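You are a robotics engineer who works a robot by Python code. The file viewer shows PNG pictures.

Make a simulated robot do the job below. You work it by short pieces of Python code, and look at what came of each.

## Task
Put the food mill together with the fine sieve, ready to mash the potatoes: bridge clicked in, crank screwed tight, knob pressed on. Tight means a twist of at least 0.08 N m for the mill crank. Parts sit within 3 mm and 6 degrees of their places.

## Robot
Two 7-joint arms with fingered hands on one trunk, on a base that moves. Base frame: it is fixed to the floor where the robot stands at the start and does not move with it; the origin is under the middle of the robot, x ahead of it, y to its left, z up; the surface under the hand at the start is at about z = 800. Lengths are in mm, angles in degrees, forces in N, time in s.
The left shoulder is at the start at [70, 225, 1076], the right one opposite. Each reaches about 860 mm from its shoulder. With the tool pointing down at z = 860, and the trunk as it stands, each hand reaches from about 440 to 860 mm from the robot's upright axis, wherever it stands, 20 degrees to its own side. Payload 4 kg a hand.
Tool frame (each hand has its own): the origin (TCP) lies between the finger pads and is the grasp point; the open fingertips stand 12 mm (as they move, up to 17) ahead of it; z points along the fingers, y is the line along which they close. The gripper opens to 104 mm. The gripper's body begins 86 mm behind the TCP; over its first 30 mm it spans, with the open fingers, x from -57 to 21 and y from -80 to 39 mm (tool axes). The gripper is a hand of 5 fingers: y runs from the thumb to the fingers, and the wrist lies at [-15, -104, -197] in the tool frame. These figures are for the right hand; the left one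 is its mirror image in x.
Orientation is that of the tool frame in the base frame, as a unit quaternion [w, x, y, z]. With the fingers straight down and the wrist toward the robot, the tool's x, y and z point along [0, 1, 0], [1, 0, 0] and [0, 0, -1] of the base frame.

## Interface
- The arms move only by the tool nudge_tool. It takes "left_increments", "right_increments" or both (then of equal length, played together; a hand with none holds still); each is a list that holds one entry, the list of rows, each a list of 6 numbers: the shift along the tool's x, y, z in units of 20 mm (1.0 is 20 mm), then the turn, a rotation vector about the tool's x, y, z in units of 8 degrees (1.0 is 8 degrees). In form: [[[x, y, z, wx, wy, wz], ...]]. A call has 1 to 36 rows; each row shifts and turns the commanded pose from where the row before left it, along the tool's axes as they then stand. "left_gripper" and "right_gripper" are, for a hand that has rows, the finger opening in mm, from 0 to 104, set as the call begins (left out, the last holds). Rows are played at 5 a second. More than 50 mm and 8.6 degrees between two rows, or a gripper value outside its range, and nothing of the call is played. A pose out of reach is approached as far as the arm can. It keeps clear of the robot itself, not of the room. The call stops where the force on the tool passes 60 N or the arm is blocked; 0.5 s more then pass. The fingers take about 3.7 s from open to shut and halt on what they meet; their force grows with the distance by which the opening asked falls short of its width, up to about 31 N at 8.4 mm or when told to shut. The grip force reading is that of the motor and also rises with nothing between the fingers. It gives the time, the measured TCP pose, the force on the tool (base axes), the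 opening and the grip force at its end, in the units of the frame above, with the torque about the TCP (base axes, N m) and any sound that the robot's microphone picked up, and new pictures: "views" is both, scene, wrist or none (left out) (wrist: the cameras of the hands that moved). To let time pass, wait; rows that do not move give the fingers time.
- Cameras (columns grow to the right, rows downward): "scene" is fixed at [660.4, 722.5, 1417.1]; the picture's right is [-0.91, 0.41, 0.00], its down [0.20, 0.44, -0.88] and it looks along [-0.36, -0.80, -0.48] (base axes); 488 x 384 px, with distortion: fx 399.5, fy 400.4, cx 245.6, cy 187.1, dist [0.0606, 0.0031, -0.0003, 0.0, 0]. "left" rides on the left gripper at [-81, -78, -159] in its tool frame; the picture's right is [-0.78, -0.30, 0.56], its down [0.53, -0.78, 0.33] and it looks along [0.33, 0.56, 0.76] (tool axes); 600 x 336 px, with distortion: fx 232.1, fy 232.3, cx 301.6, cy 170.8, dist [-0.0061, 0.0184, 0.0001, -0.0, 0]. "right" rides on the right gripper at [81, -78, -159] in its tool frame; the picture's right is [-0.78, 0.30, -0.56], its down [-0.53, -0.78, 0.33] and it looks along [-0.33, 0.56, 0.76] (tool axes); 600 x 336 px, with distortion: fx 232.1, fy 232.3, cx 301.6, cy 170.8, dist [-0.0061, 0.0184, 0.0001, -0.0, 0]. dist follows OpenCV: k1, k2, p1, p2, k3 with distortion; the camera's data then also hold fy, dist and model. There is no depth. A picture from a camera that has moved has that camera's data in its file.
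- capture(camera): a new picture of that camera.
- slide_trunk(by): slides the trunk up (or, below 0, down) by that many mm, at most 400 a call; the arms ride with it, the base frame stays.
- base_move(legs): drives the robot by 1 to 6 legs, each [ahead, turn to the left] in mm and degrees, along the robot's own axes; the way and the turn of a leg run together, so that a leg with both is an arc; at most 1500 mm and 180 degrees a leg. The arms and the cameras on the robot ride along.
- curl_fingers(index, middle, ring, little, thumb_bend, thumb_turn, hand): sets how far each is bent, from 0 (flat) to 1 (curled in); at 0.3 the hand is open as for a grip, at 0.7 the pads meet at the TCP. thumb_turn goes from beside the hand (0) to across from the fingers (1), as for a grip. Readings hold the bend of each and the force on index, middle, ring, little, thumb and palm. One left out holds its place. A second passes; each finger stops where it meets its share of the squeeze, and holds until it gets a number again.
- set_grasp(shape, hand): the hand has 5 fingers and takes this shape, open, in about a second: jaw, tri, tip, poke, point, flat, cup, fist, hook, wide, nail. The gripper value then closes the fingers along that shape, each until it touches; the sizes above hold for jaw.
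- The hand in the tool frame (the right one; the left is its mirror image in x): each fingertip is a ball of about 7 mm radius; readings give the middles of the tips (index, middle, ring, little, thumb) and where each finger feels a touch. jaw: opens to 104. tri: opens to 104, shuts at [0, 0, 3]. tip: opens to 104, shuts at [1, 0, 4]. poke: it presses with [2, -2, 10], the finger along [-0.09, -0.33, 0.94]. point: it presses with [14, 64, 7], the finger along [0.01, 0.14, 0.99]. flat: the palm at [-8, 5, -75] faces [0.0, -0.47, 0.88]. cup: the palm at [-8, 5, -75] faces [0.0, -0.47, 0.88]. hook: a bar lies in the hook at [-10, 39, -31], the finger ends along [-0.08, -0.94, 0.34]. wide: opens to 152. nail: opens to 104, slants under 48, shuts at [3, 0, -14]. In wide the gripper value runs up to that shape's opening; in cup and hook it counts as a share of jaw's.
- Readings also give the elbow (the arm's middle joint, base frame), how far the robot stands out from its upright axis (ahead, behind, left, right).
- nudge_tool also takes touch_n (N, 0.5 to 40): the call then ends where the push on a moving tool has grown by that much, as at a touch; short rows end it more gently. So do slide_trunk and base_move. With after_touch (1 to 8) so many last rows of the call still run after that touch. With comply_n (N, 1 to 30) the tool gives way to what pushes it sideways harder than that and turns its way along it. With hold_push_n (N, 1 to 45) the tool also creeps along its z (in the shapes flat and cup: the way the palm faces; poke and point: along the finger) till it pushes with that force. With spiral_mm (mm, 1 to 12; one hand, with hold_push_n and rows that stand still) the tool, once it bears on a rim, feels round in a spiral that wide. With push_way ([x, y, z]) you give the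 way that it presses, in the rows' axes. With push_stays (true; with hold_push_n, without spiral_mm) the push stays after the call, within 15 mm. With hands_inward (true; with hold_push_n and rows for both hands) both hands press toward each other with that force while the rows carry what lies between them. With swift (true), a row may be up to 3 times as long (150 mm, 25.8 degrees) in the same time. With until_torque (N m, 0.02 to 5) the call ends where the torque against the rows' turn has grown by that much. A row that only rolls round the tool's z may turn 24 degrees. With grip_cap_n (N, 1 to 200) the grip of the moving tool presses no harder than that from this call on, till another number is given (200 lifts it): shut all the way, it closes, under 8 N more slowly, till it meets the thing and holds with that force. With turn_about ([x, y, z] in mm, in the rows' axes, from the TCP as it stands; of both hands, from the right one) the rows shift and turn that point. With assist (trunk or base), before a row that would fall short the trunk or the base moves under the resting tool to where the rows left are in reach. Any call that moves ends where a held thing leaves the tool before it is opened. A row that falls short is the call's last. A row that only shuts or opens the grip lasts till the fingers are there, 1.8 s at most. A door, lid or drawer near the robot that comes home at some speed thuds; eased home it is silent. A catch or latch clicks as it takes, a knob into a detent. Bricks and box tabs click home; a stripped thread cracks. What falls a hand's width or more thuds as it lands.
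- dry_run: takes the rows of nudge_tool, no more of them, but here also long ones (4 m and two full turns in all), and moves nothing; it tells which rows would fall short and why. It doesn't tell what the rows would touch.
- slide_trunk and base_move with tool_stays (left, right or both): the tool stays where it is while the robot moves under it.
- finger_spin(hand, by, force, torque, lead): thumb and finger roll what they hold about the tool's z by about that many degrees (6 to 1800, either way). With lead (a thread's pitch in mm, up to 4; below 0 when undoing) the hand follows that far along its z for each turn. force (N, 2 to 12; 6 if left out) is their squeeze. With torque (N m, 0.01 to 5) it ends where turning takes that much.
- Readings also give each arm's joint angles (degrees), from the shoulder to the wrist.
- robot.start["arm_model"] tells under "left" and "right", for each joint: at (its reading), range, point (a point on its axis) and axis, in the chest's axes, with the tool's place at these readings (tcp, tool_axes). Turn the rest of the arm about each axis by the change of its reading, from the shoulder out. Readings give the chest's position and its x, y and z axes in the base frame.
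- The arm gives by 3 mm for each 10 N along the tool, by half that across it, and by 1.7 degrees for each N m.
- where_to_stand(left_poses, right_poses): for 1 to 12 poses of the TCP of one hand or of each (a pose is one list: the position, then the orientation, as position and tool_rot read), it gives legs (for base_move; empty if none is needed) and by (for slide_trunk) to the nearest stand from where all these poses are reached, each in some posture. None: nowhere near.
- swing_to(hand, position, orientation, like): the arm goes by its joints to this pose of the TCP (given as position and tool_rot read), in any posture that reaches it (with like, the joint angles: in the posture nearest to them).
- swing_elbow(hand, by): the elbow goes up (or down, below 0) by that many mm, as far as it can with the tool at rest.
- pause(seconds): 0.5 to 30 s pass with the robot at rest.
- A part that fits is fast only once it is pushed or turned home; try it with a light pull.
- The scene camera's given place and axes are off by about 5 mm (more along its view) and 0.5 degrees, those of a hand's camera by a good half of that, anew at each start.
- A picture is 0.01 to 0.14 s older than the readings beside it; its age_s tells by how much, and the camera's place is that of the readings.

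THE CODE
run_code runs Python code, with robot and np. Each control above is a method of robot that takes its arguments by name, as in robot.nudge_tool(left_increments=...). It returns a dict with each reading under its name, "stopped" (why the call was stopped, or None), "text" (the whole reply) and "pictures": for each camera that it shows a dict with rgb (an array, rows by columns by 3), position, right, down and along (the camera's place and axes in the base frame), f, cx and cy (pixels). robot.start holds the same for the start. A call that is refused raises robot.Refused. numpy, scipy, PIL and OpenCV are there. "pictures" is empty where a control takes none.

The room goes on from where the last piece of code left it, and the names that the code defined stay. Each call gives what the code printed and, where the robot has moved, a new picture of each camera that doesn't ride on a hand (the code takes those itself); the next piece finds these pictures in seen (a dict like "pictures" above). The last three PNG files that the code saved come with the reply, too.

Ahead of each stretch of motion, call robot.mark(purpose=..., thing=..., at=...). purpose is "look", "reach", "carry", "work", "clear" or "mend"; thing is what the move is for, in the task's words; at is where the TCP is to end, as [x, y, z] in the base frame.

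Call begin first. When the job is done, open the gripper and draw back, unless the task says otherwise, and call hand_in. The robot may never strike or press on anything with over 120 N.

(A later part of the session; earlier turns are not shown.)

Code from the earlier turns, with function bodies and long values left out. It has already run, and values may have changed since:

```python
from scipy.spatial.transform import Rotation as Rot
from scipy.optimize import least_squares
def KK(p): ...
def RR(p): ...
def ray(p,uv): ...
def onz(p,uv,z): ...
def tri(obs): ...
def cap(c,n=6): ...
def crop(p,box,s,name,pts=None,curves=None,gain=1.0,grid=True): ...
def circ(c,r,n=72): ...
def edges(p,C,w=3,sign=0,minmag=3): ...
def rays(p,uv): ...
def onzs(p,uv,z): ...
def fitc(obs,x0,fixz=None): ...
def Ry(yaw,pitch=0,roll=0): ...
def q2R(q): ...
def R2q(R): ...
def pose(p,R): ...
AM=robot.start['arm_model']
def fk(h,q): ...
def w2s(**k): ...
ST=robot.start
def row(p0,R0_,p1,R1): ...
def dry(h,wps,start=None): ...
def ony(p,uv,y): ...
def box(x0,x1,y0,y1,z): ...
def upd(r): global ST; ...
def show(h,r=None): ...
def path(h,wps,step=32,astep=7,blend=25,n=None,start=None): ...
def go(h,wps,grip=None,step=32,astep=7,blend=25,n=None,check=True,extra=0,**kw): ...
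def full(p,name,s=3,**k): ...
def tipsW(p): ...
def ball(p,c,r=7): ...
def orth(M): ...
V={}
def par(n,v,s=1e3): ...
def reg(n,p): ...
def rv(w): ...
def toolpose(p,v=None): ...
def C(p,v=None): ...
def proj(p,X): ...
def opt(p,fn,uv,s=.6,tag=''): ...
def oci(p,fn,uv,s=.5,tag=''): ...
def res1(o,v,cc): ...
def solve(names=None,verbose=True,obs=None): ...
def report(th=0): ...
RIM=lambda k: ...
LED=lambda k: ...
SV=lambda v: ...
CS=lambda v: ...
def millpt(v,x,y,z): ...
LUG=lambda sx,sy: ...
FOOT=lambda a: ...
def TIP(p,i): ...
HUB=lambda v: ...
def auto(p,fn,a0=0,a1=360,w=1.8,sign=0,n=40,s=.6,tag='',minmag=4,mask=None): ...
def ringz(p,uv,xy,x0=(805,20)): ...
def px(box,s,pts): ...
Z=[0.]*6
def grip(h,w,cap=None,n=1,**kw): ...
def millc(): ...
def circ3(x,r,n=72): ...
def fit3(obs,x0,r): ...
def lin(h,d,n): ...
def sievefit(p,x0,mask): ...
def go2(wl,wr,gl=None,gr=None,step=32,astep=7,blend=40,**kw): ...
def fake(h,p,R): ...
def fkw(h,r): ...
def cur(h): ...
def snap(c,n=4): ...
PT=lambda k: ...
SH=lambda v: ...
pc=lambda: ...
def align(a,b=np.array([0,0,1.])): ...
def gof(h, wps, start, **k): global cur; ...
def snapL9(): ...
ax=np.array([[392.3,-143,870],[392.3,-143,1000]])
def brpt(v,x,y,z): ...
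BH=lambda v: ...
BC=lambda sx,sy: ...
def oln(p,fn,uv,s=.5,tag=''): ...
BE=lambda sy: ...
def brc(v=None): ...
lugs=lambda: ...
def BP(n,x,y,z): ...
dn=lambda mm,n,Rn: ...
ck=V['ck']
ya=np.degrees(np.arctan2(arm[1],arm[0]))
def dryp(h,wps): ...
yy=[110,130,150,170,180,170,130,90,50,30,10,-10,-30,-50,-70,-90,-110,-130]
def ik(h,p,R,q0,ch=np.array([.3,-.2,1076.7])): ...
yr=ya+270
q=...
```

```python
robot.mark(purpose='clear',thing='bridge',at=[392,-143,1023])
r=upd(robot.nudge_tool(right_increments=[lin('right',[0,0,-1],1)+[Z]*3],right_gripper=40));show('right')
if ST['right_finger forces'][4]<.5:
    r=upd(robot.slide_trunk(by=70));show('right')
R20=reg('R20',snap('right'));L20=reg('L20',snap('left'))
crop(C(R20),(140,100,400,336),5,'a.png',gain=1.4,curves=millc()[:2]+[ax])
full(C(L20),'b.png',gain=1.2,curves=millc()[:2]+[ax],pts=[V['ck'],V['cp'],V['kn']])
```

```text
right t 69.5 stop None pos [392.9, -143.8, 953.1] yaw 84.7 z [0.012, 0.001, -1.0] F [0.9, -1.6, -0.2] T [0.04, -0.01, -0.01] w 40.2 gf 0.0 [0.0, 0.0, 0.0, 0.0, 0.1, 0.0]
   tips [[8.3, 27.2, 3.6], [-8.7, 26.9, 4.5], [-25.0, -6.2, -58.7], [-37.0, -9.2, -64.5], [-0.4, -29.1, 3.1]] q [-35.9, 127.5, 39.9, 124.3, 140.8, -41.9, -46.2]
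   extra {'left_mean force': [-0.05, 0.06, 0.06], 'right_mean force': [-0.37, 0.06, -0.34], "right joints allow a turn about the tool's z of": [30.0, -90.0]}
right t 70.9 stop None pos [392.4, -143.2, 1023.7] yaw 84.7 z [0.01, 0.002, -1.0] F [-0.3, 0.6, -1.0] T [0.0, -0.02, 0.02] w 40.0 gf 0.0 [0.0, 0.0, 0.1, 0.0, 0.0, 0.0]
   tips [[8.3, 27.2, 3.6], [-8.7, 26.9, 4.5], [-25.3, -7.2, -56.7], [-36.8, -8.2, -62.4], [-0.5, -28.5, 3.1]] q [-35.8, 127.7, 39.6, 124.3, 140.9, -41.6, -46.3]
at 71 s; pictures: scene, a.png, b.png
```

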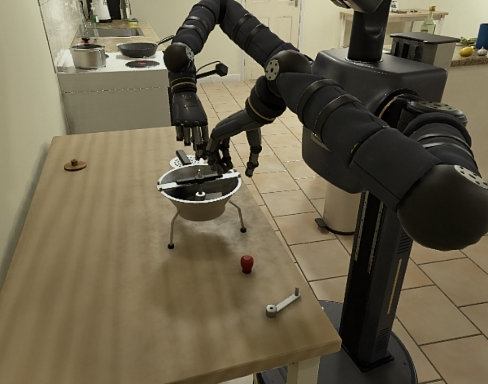

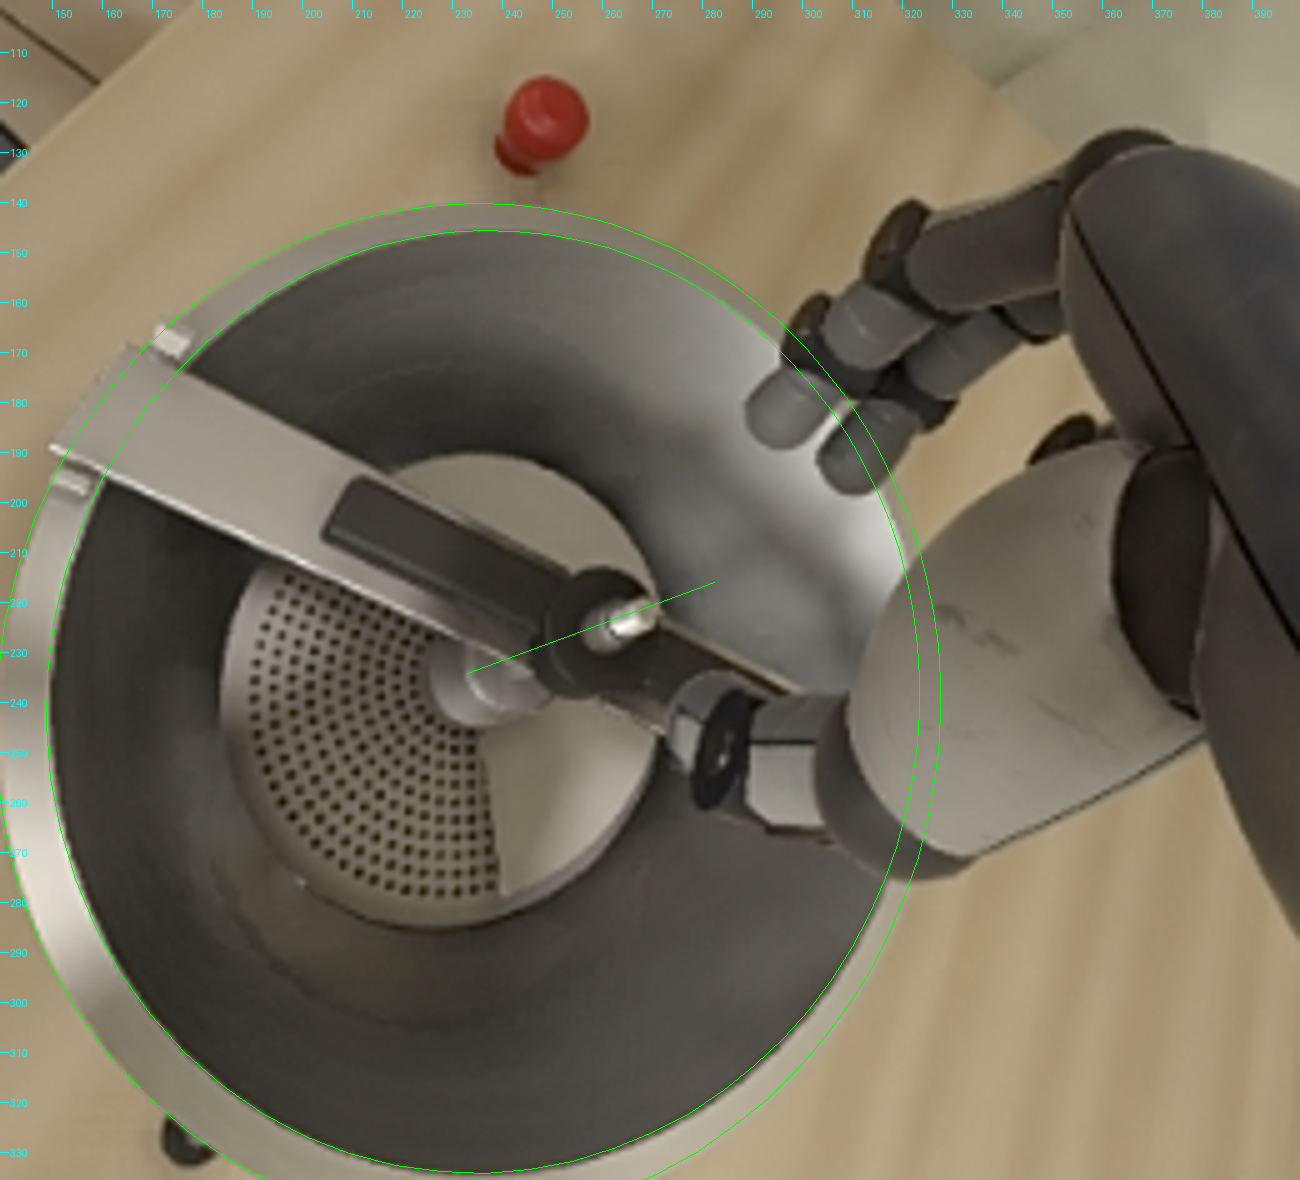

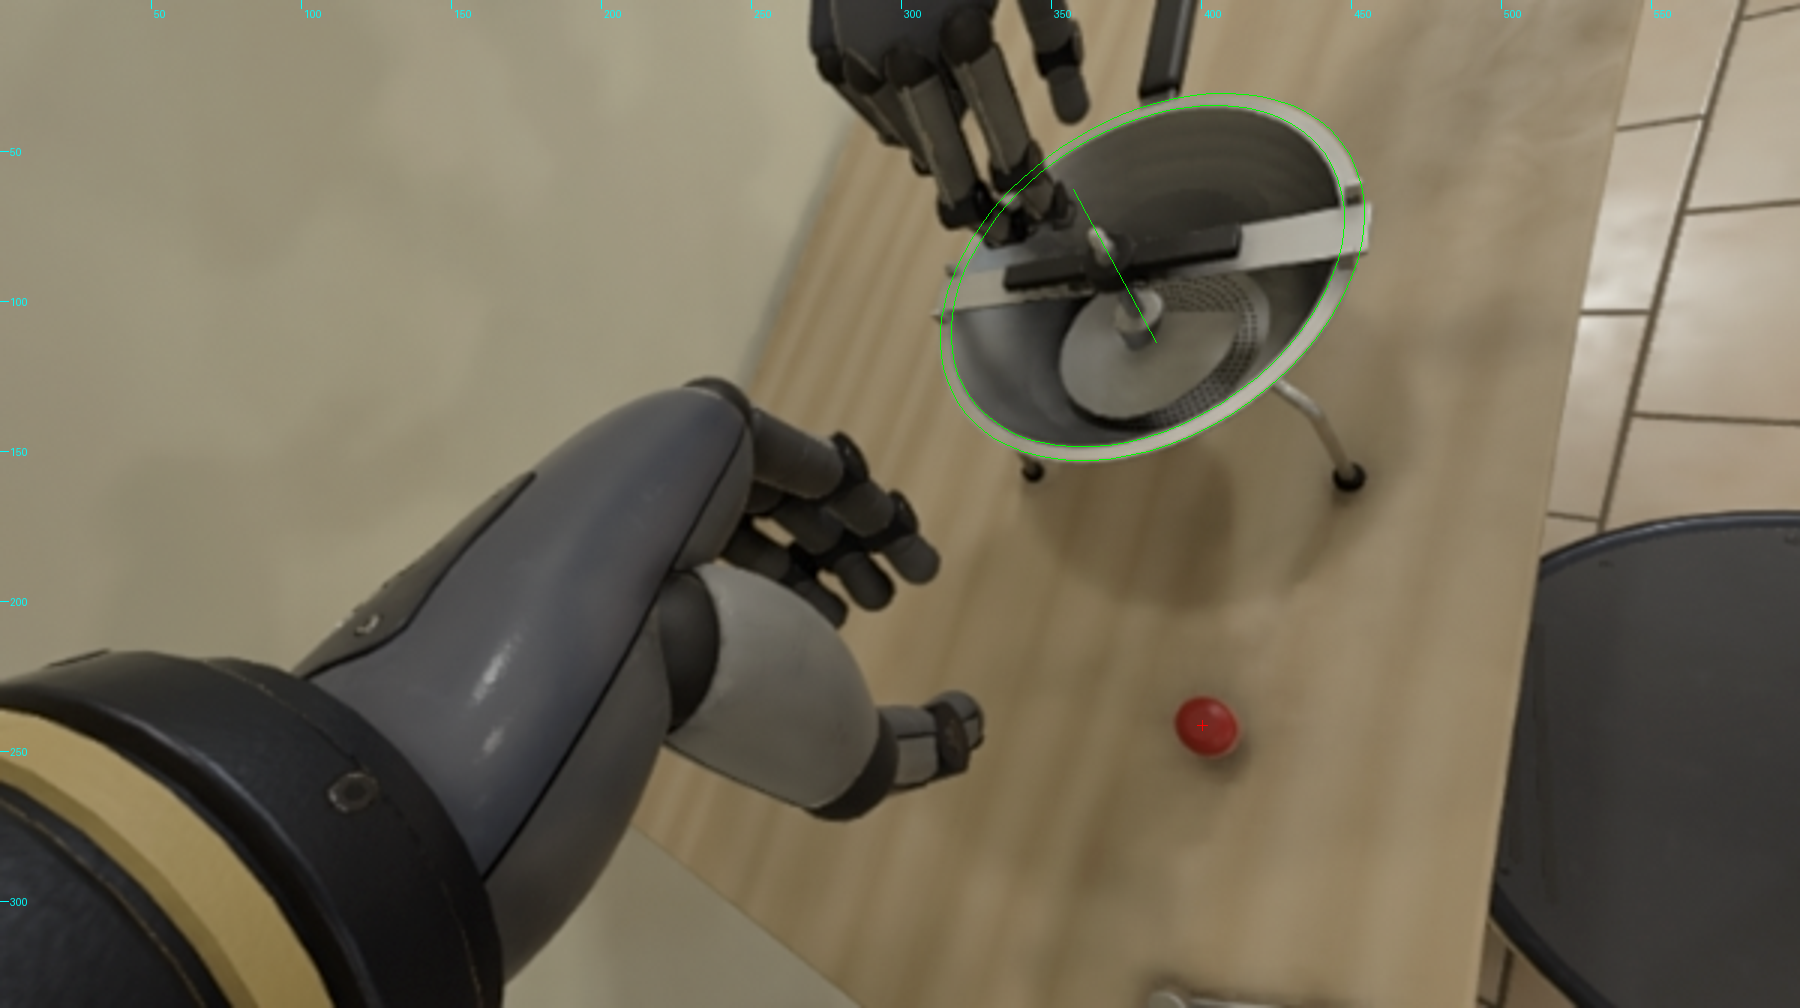

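```python
ck=V['ck'];Rc=Ry(-52)
robot.mark(purpose='reach',thing='crank',at=[float(ck[0]),float(ck[1]),813])
r=upd(robot.set_grasp(shape='tri',hand='left'))
go2([((378,120,950),Ry(-53)),((367,195,875),Rc),((*ck[:2],845),Rc)],[((400,-260,1020),Ry(79)),((410,-385,1000),Ry(72))],gl=40,step=26,blend=30)
L21=reg('L21',snap('left'));R21=reg('R21',snap('right'))
crop(C(L21),(260,150,460,300),7,'a.png',gain=1.4,curves=[circ(V['ck'],10),circ(V['cp'],3)])
full(C(R21),'b.png',gain=1.2,curves=millc()[:2]+[ax])
```

```text
left t 74.8 stop None pos [364.7, 204.2, 845.3] yaw -51.9 z [-0.006, -0.002, -1.0] F [-0.5, -0.3, 0.8] T [0.04, 0.0, 0.0] w 39.1 gf 0.1 [0.1, 0.0, 0.0, 0.0, 0.0, 0.0]
   tips [[-9.3, 27.1, 3.7], [9.6, 26.8, 3.9], [25.3, -7.2, -56.3], [36.6, -8.3, -61.7], [-0.2, -28.4, 3.3]] q [62.9, 79.6, -85.9, 136.7, -116.0, 41.7, -169.6]
   extra {"left joints allow a turn about the tool's z of": [0.0, -20.0], "right joints allow a turn about the tool's z of": [220.0, -130.0]}
right t 74.8 stop None pos [409.5, -385.9, 1000.7] yaw 71.9 z [-0.005, -0.003, -1.0] F [-0.7, -0.4, 0.5] T [0.0, 0.02, 0.01] w 40.0 gf 0.1 [0.0, 0.1, 0.1, 0.1, 0.0, 0.1]
   tips [[8.3, 27.2, 3.6], [-8.7, 26.9, 4.5], [-25.3, -7.2, -56.7], [-36.8, -8.2, -62.4], [-0.5, -28.5, 3.1]] q [-16.8, 90.6, 25.4, 105.7, 123.5, -77.3, -57.1]
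   extra {"left joints allow a turn about the tool's z of": [0.0, -20.0], "right joints allow a turn about the tool's z of": [220.0, -130.0]}
at 75 s; pictures: scene, a.png, b.png
```

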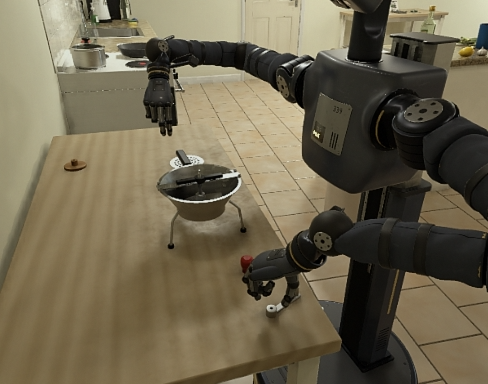

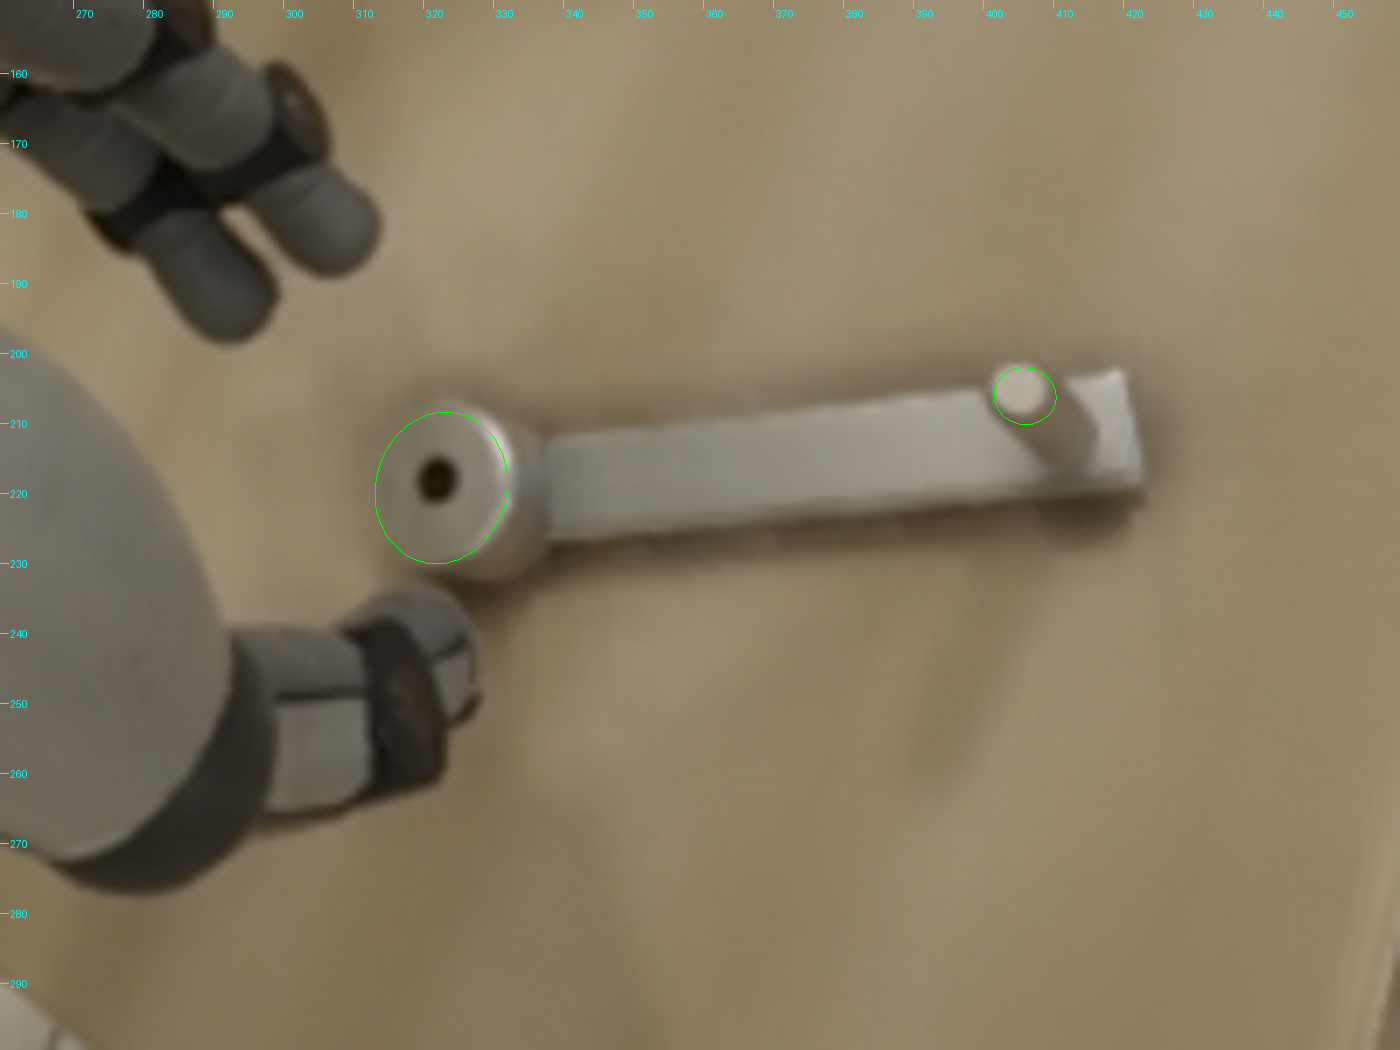

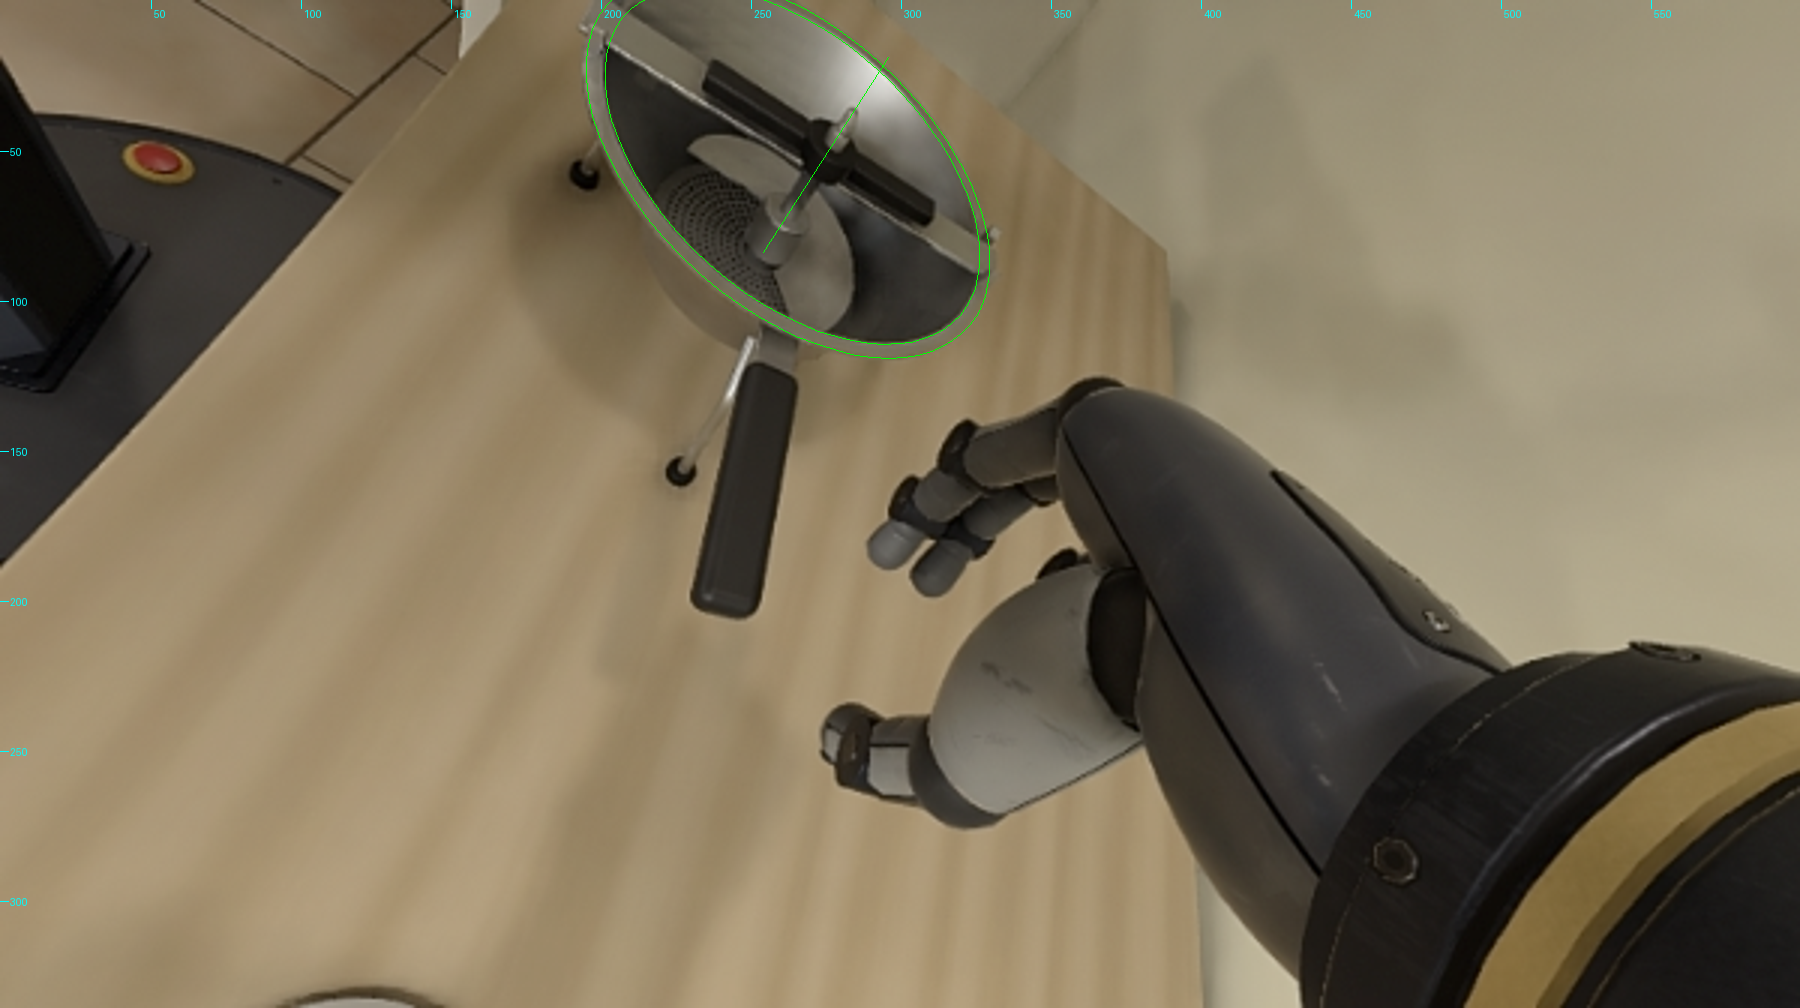

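```python
opt(L21,lambda v:v['ck'],(322,218.1),.4,'ck');opt(L21,lambda v:v['cp'],(405.2,205.2),.5,'cp')
solve(names=['m_left','d_L21','ck','cp'])
t,R=toolpose(L21);Rc=Ry(-49);tg=np.r_[V['ck'][:2],813.8]-Rc@np.array([0,0.2,0]);print(tg)
gof('left',[(tg+[0,0,12],Rc),(tg,Rc)],(t,R),step=9,left_gripper=34)
print(cur('left')[0])
grip('left',0,cap=20,n=3)
L22=reg('L22',snap('left'))
crop(C(L22),(260,150,460,300),7,'a.png',gain=1.4,curves=[circ(V['ck'],10.5),circ(V['cp'],3)])
```

```text
m_left [ 0.15  0.8  -0.74  0.31  0.18  0.14] +- [0.12 0.17 0.11 0.04 0.03 0.02]
d_L21 [-0.16  0.2  -0.08  0.01  0.   -0.01] +- [0.35 0.35 0.39 0.1  0.1  0.1 ]
ck [364.91 204.91 814.94] +- [0.43 0.43 0.66]
cp [293.13 183.47 825.11] +- [0.4  0.46 0.82]
[364.77 205.07 813.8 ]
left t 76.5 stop None pos [366.1, 205.6, 815.1] yaw -49.1 z [0.003, 0.003, -1.0] F [0.2, 0.3, -0.8] T [0.01, -0.03, 0.01] w 31.7 gf 0.0 [0.0, 0.0, 0.1, 0.1, 0.0, 0.0]
   tips [[-8.6, 23.5, 3.9], [8.8, 24.4, 3.8], [24.6, -6.7, -55.3], [36.0, -7.5, -62.0], [0.6, -25.0, 3.1]] q [58.1, 77.7, -87.6, 134.9, -126.8, 39.0, -162.1]
   extra {"left joints allow a turn about the tool's z of": [0.0, -40.0]}
[365.95 205.   814.12]
left t 78.4 stop None pos [366.3, 205.6, 815.2] yaw -49.0 z [0.001, 0.003, -1.0] F [0.2, -0.4, 1.1] T [0.02, 0.03, 0.0] w 9.8 gf 14.2 [9.5, 6.3, 0.1, 0.0, 14.7, 0.0]
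   tips [[-10.0, 11.3, 5.3], [9.5, 12.0, 4.1], [23.5, -6.0, -62.8], [35.7, -6.8, -68.1], [0.8, -16.2, 3.3]] q [58.1, 77.7, -87.5, 134.9, -126.8, 39.0, -162.1]
   extra {'left_mean force': [0.25, 0.0, 0.42], 'left_touch': [[-7.6, 6.8, 5.0], [6.1, 9.5, 3.9], None, None, [1.0, -11.0, 2.6]], 'right_mean force': [0.01, -0.04, -0.08], "left joints allow a turn about the tool's z of": [0.0, -40.0]}
at 78 s; pictures: scene, a.png
```

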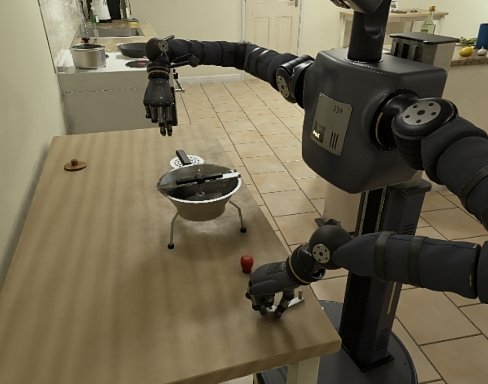

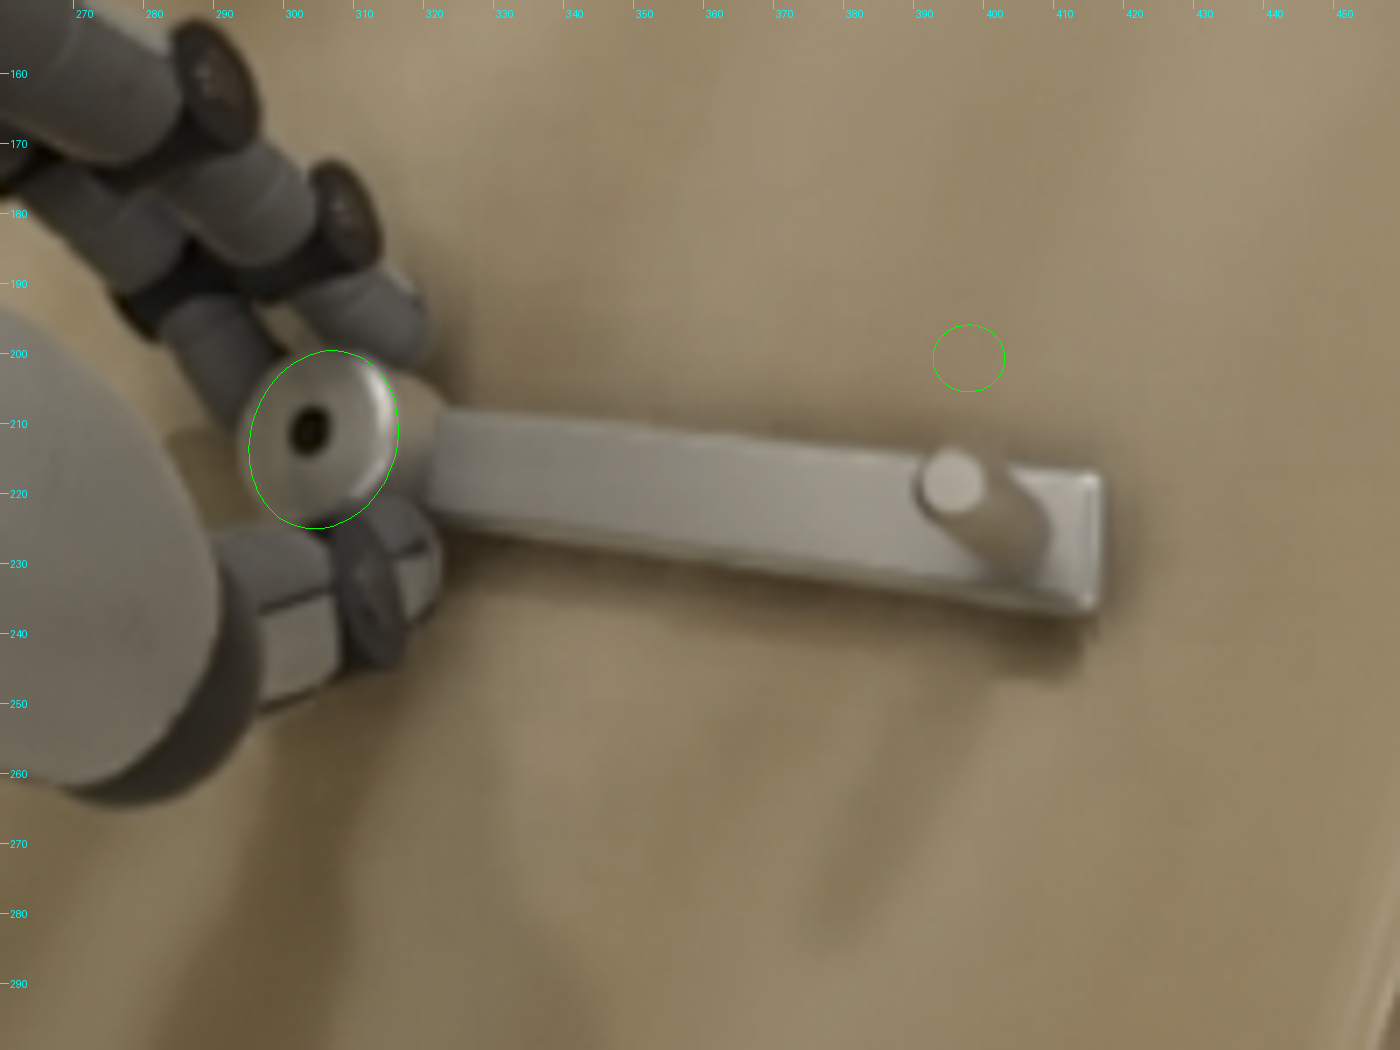

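```python
robot.mark(purpose='carry',thing='crank',at=[393,-143,986])
p,R=cur('left');Rm=Ry(42)
rows=lin('left',[0,0,4],1)+lin('left',[0,0,9],1)
rows+=path('left',[((378,185,875),Ry(-45)),((425,110,965),Ry(-32)),((425,-10,1020),Ry(-3)),((396,-132,1020),Ry(38)),((393.3,-143.5,997),Rm)],step=30,astep=7,blend=30,start=(p+[0,0,13],R))
tx=robot.dry_run(left_increments=[rows])['text'];print(len(rows),tx[:300])
if tx.startswith('every'):
    r=upd(robot.nudge_tool(left_increments=[rows],grip_cap_n=16));show('left')
    def snapR21():
        q=snap('right');q['name']='R21';q['tcp']=R21['tcp'];q['R']=R21['R'];return q
    L23=reg('L23',snap('left'));R23=snapR21();S23=snap('scene',8)
    crop(C(L23),(260,110,480,336),6,'a.png',gain=1.3,curves=millc()[:2]+[ax])
    crop(C(R23),(220,0,350,100),10,'b.png',gain=1.3,curves=[ax])
    crop(C(S23),(160,135,240,205),13,'c.png',gain=1.3,curves=[ax])
```

```text
21 every row is in reach
left fingertips at the last pose, as now bent (base frame): [[406.0, -144.0, 992.0], [394.0, -129.0, 993.0], [369.0, -131.0, 1060.0], [361.0, -122.0, 1065.0], [378.0, -154.0, 994.0]]
left t 83.1 stop None pos [390.5, -145.1, 995.6] yaw 41.9 z [0.001, 0.002, -1.0] F [0.0, 0.3, -0.8] T [0.02, 0.03, 0.02] w 8.7 gf 16.3 [12.9, 8.4, 0.0, 0.0, 16.8, 0.0]
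   tips [[-10.0, 11.3, 5.3], [7.6, 12.4, 4.1], [25.1, -4.0, -65.7], [36.6, -6.0, -69.9], [0.3, -16.3, 2.7]] q [109.1, -19.2, -95.7, 87.8, -92.1, 110.1, -35.6]
   extra {'left_touch': [[-7.6, 7.8, 5.4], [5.3, 9.3, 5.8], None, None, [0.3, -10.5, 2.7]], "left joints allow a turn about the tool's z of": [120.0, 0.0]}
at 83 s; pictures: scene, a.png, b.png, c.png
```

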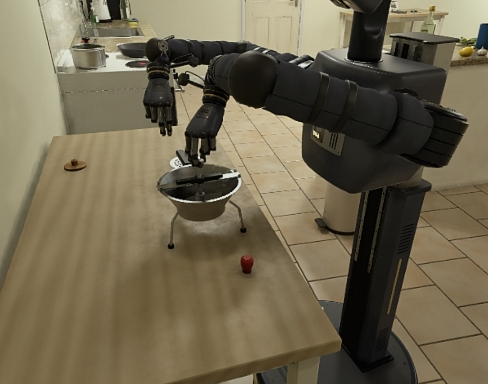

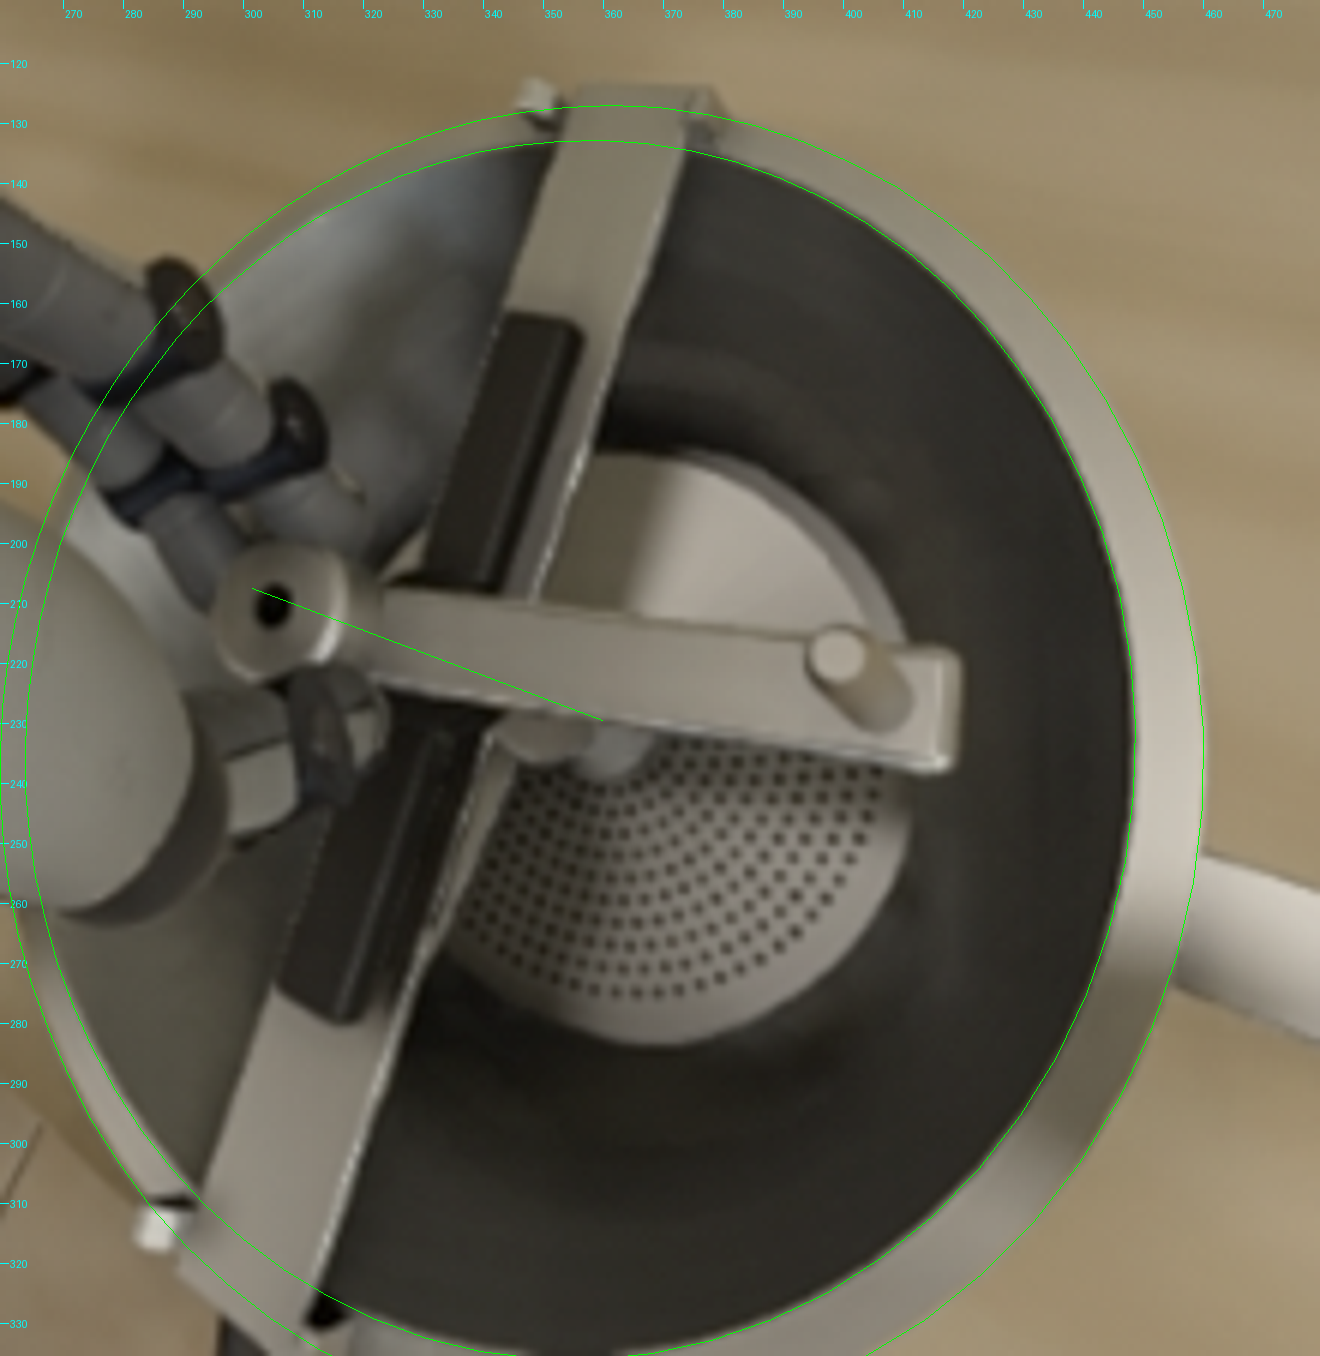

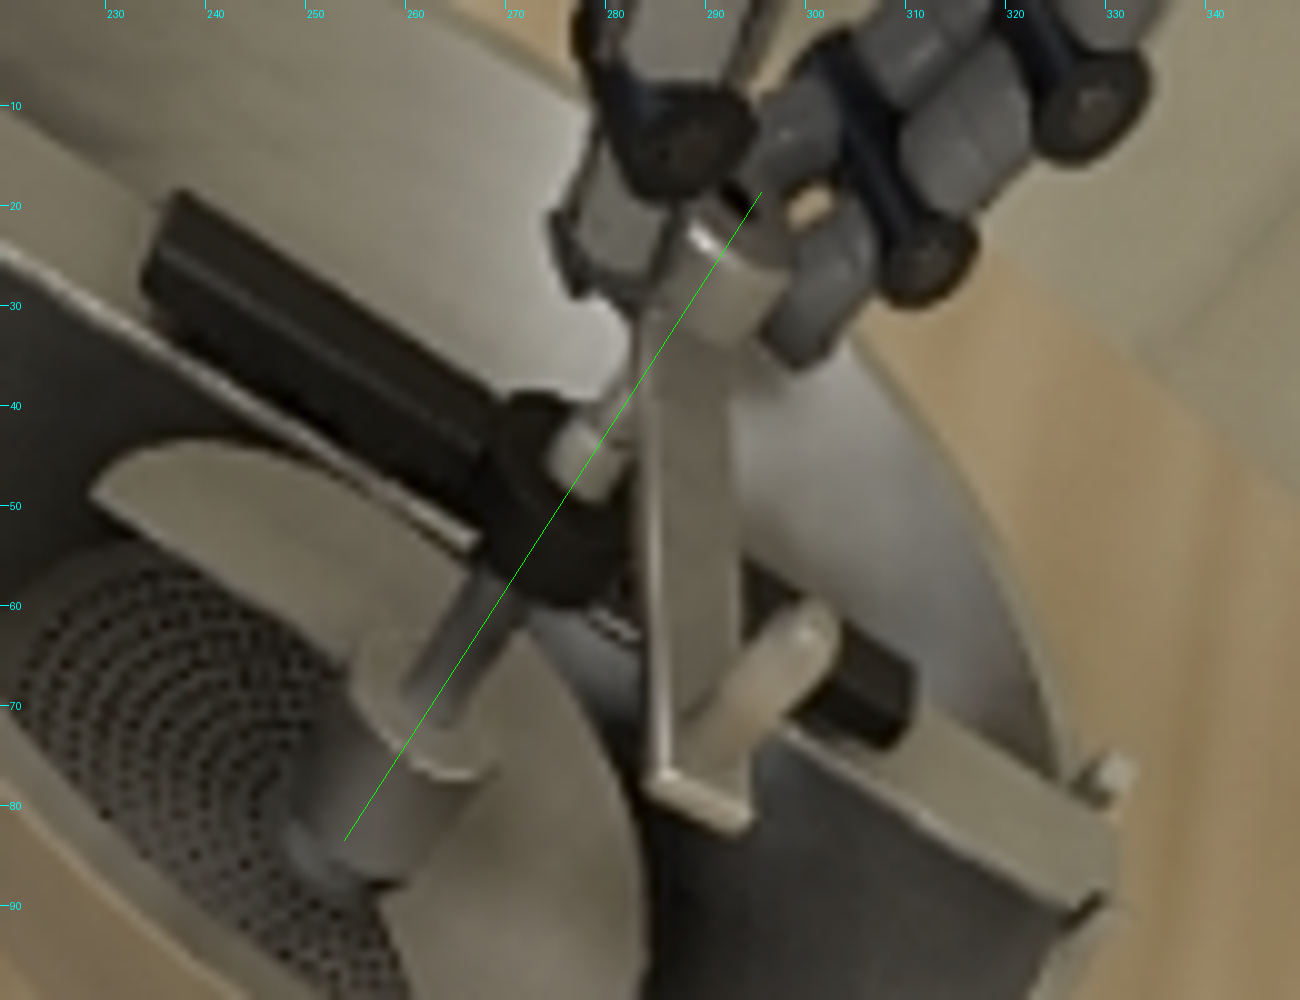

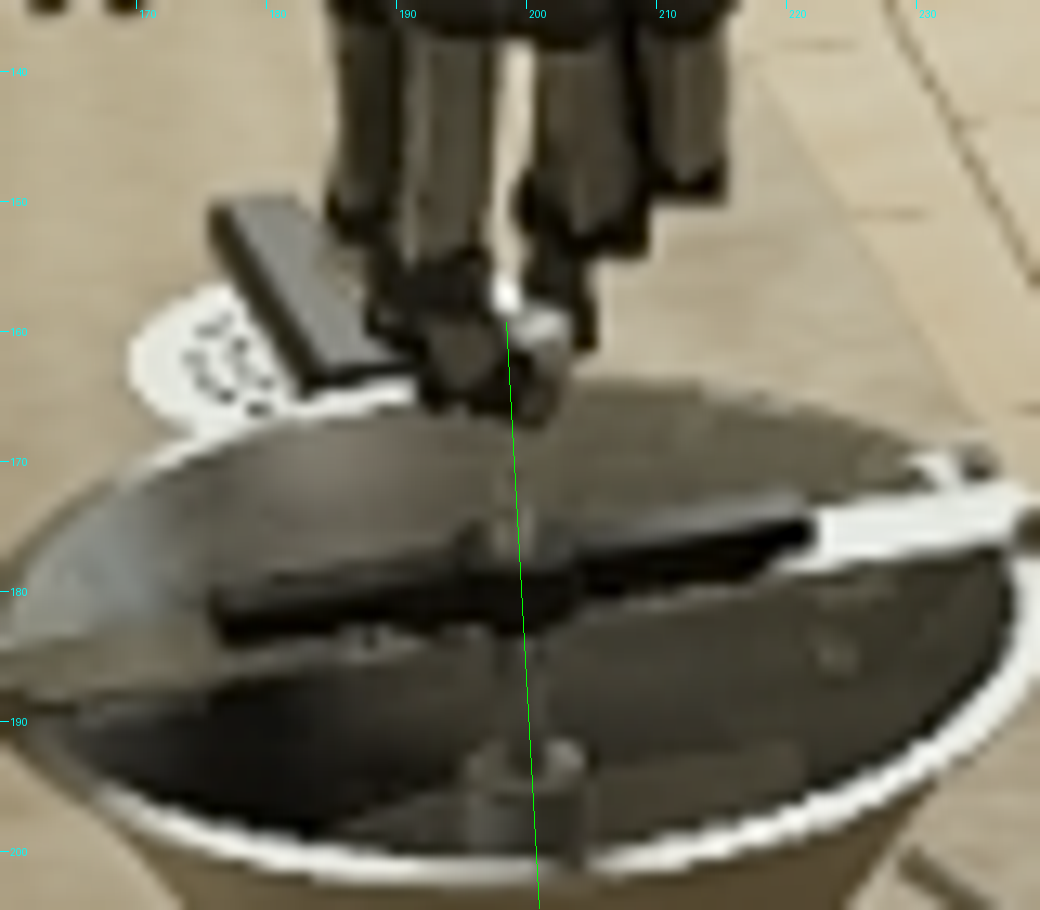

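```python
crop(C(R21),(265,25,300,65),24,'a.png',gain=1.1)
crop(C(L23),(285,190,430,250),11,'b.png',gain=1.2)
crop(C(L21),(300,190,440,245),11,'c.png',gain=1.2)
```

```text
at 83 s; pictures: a.png, b.png, c.png
```

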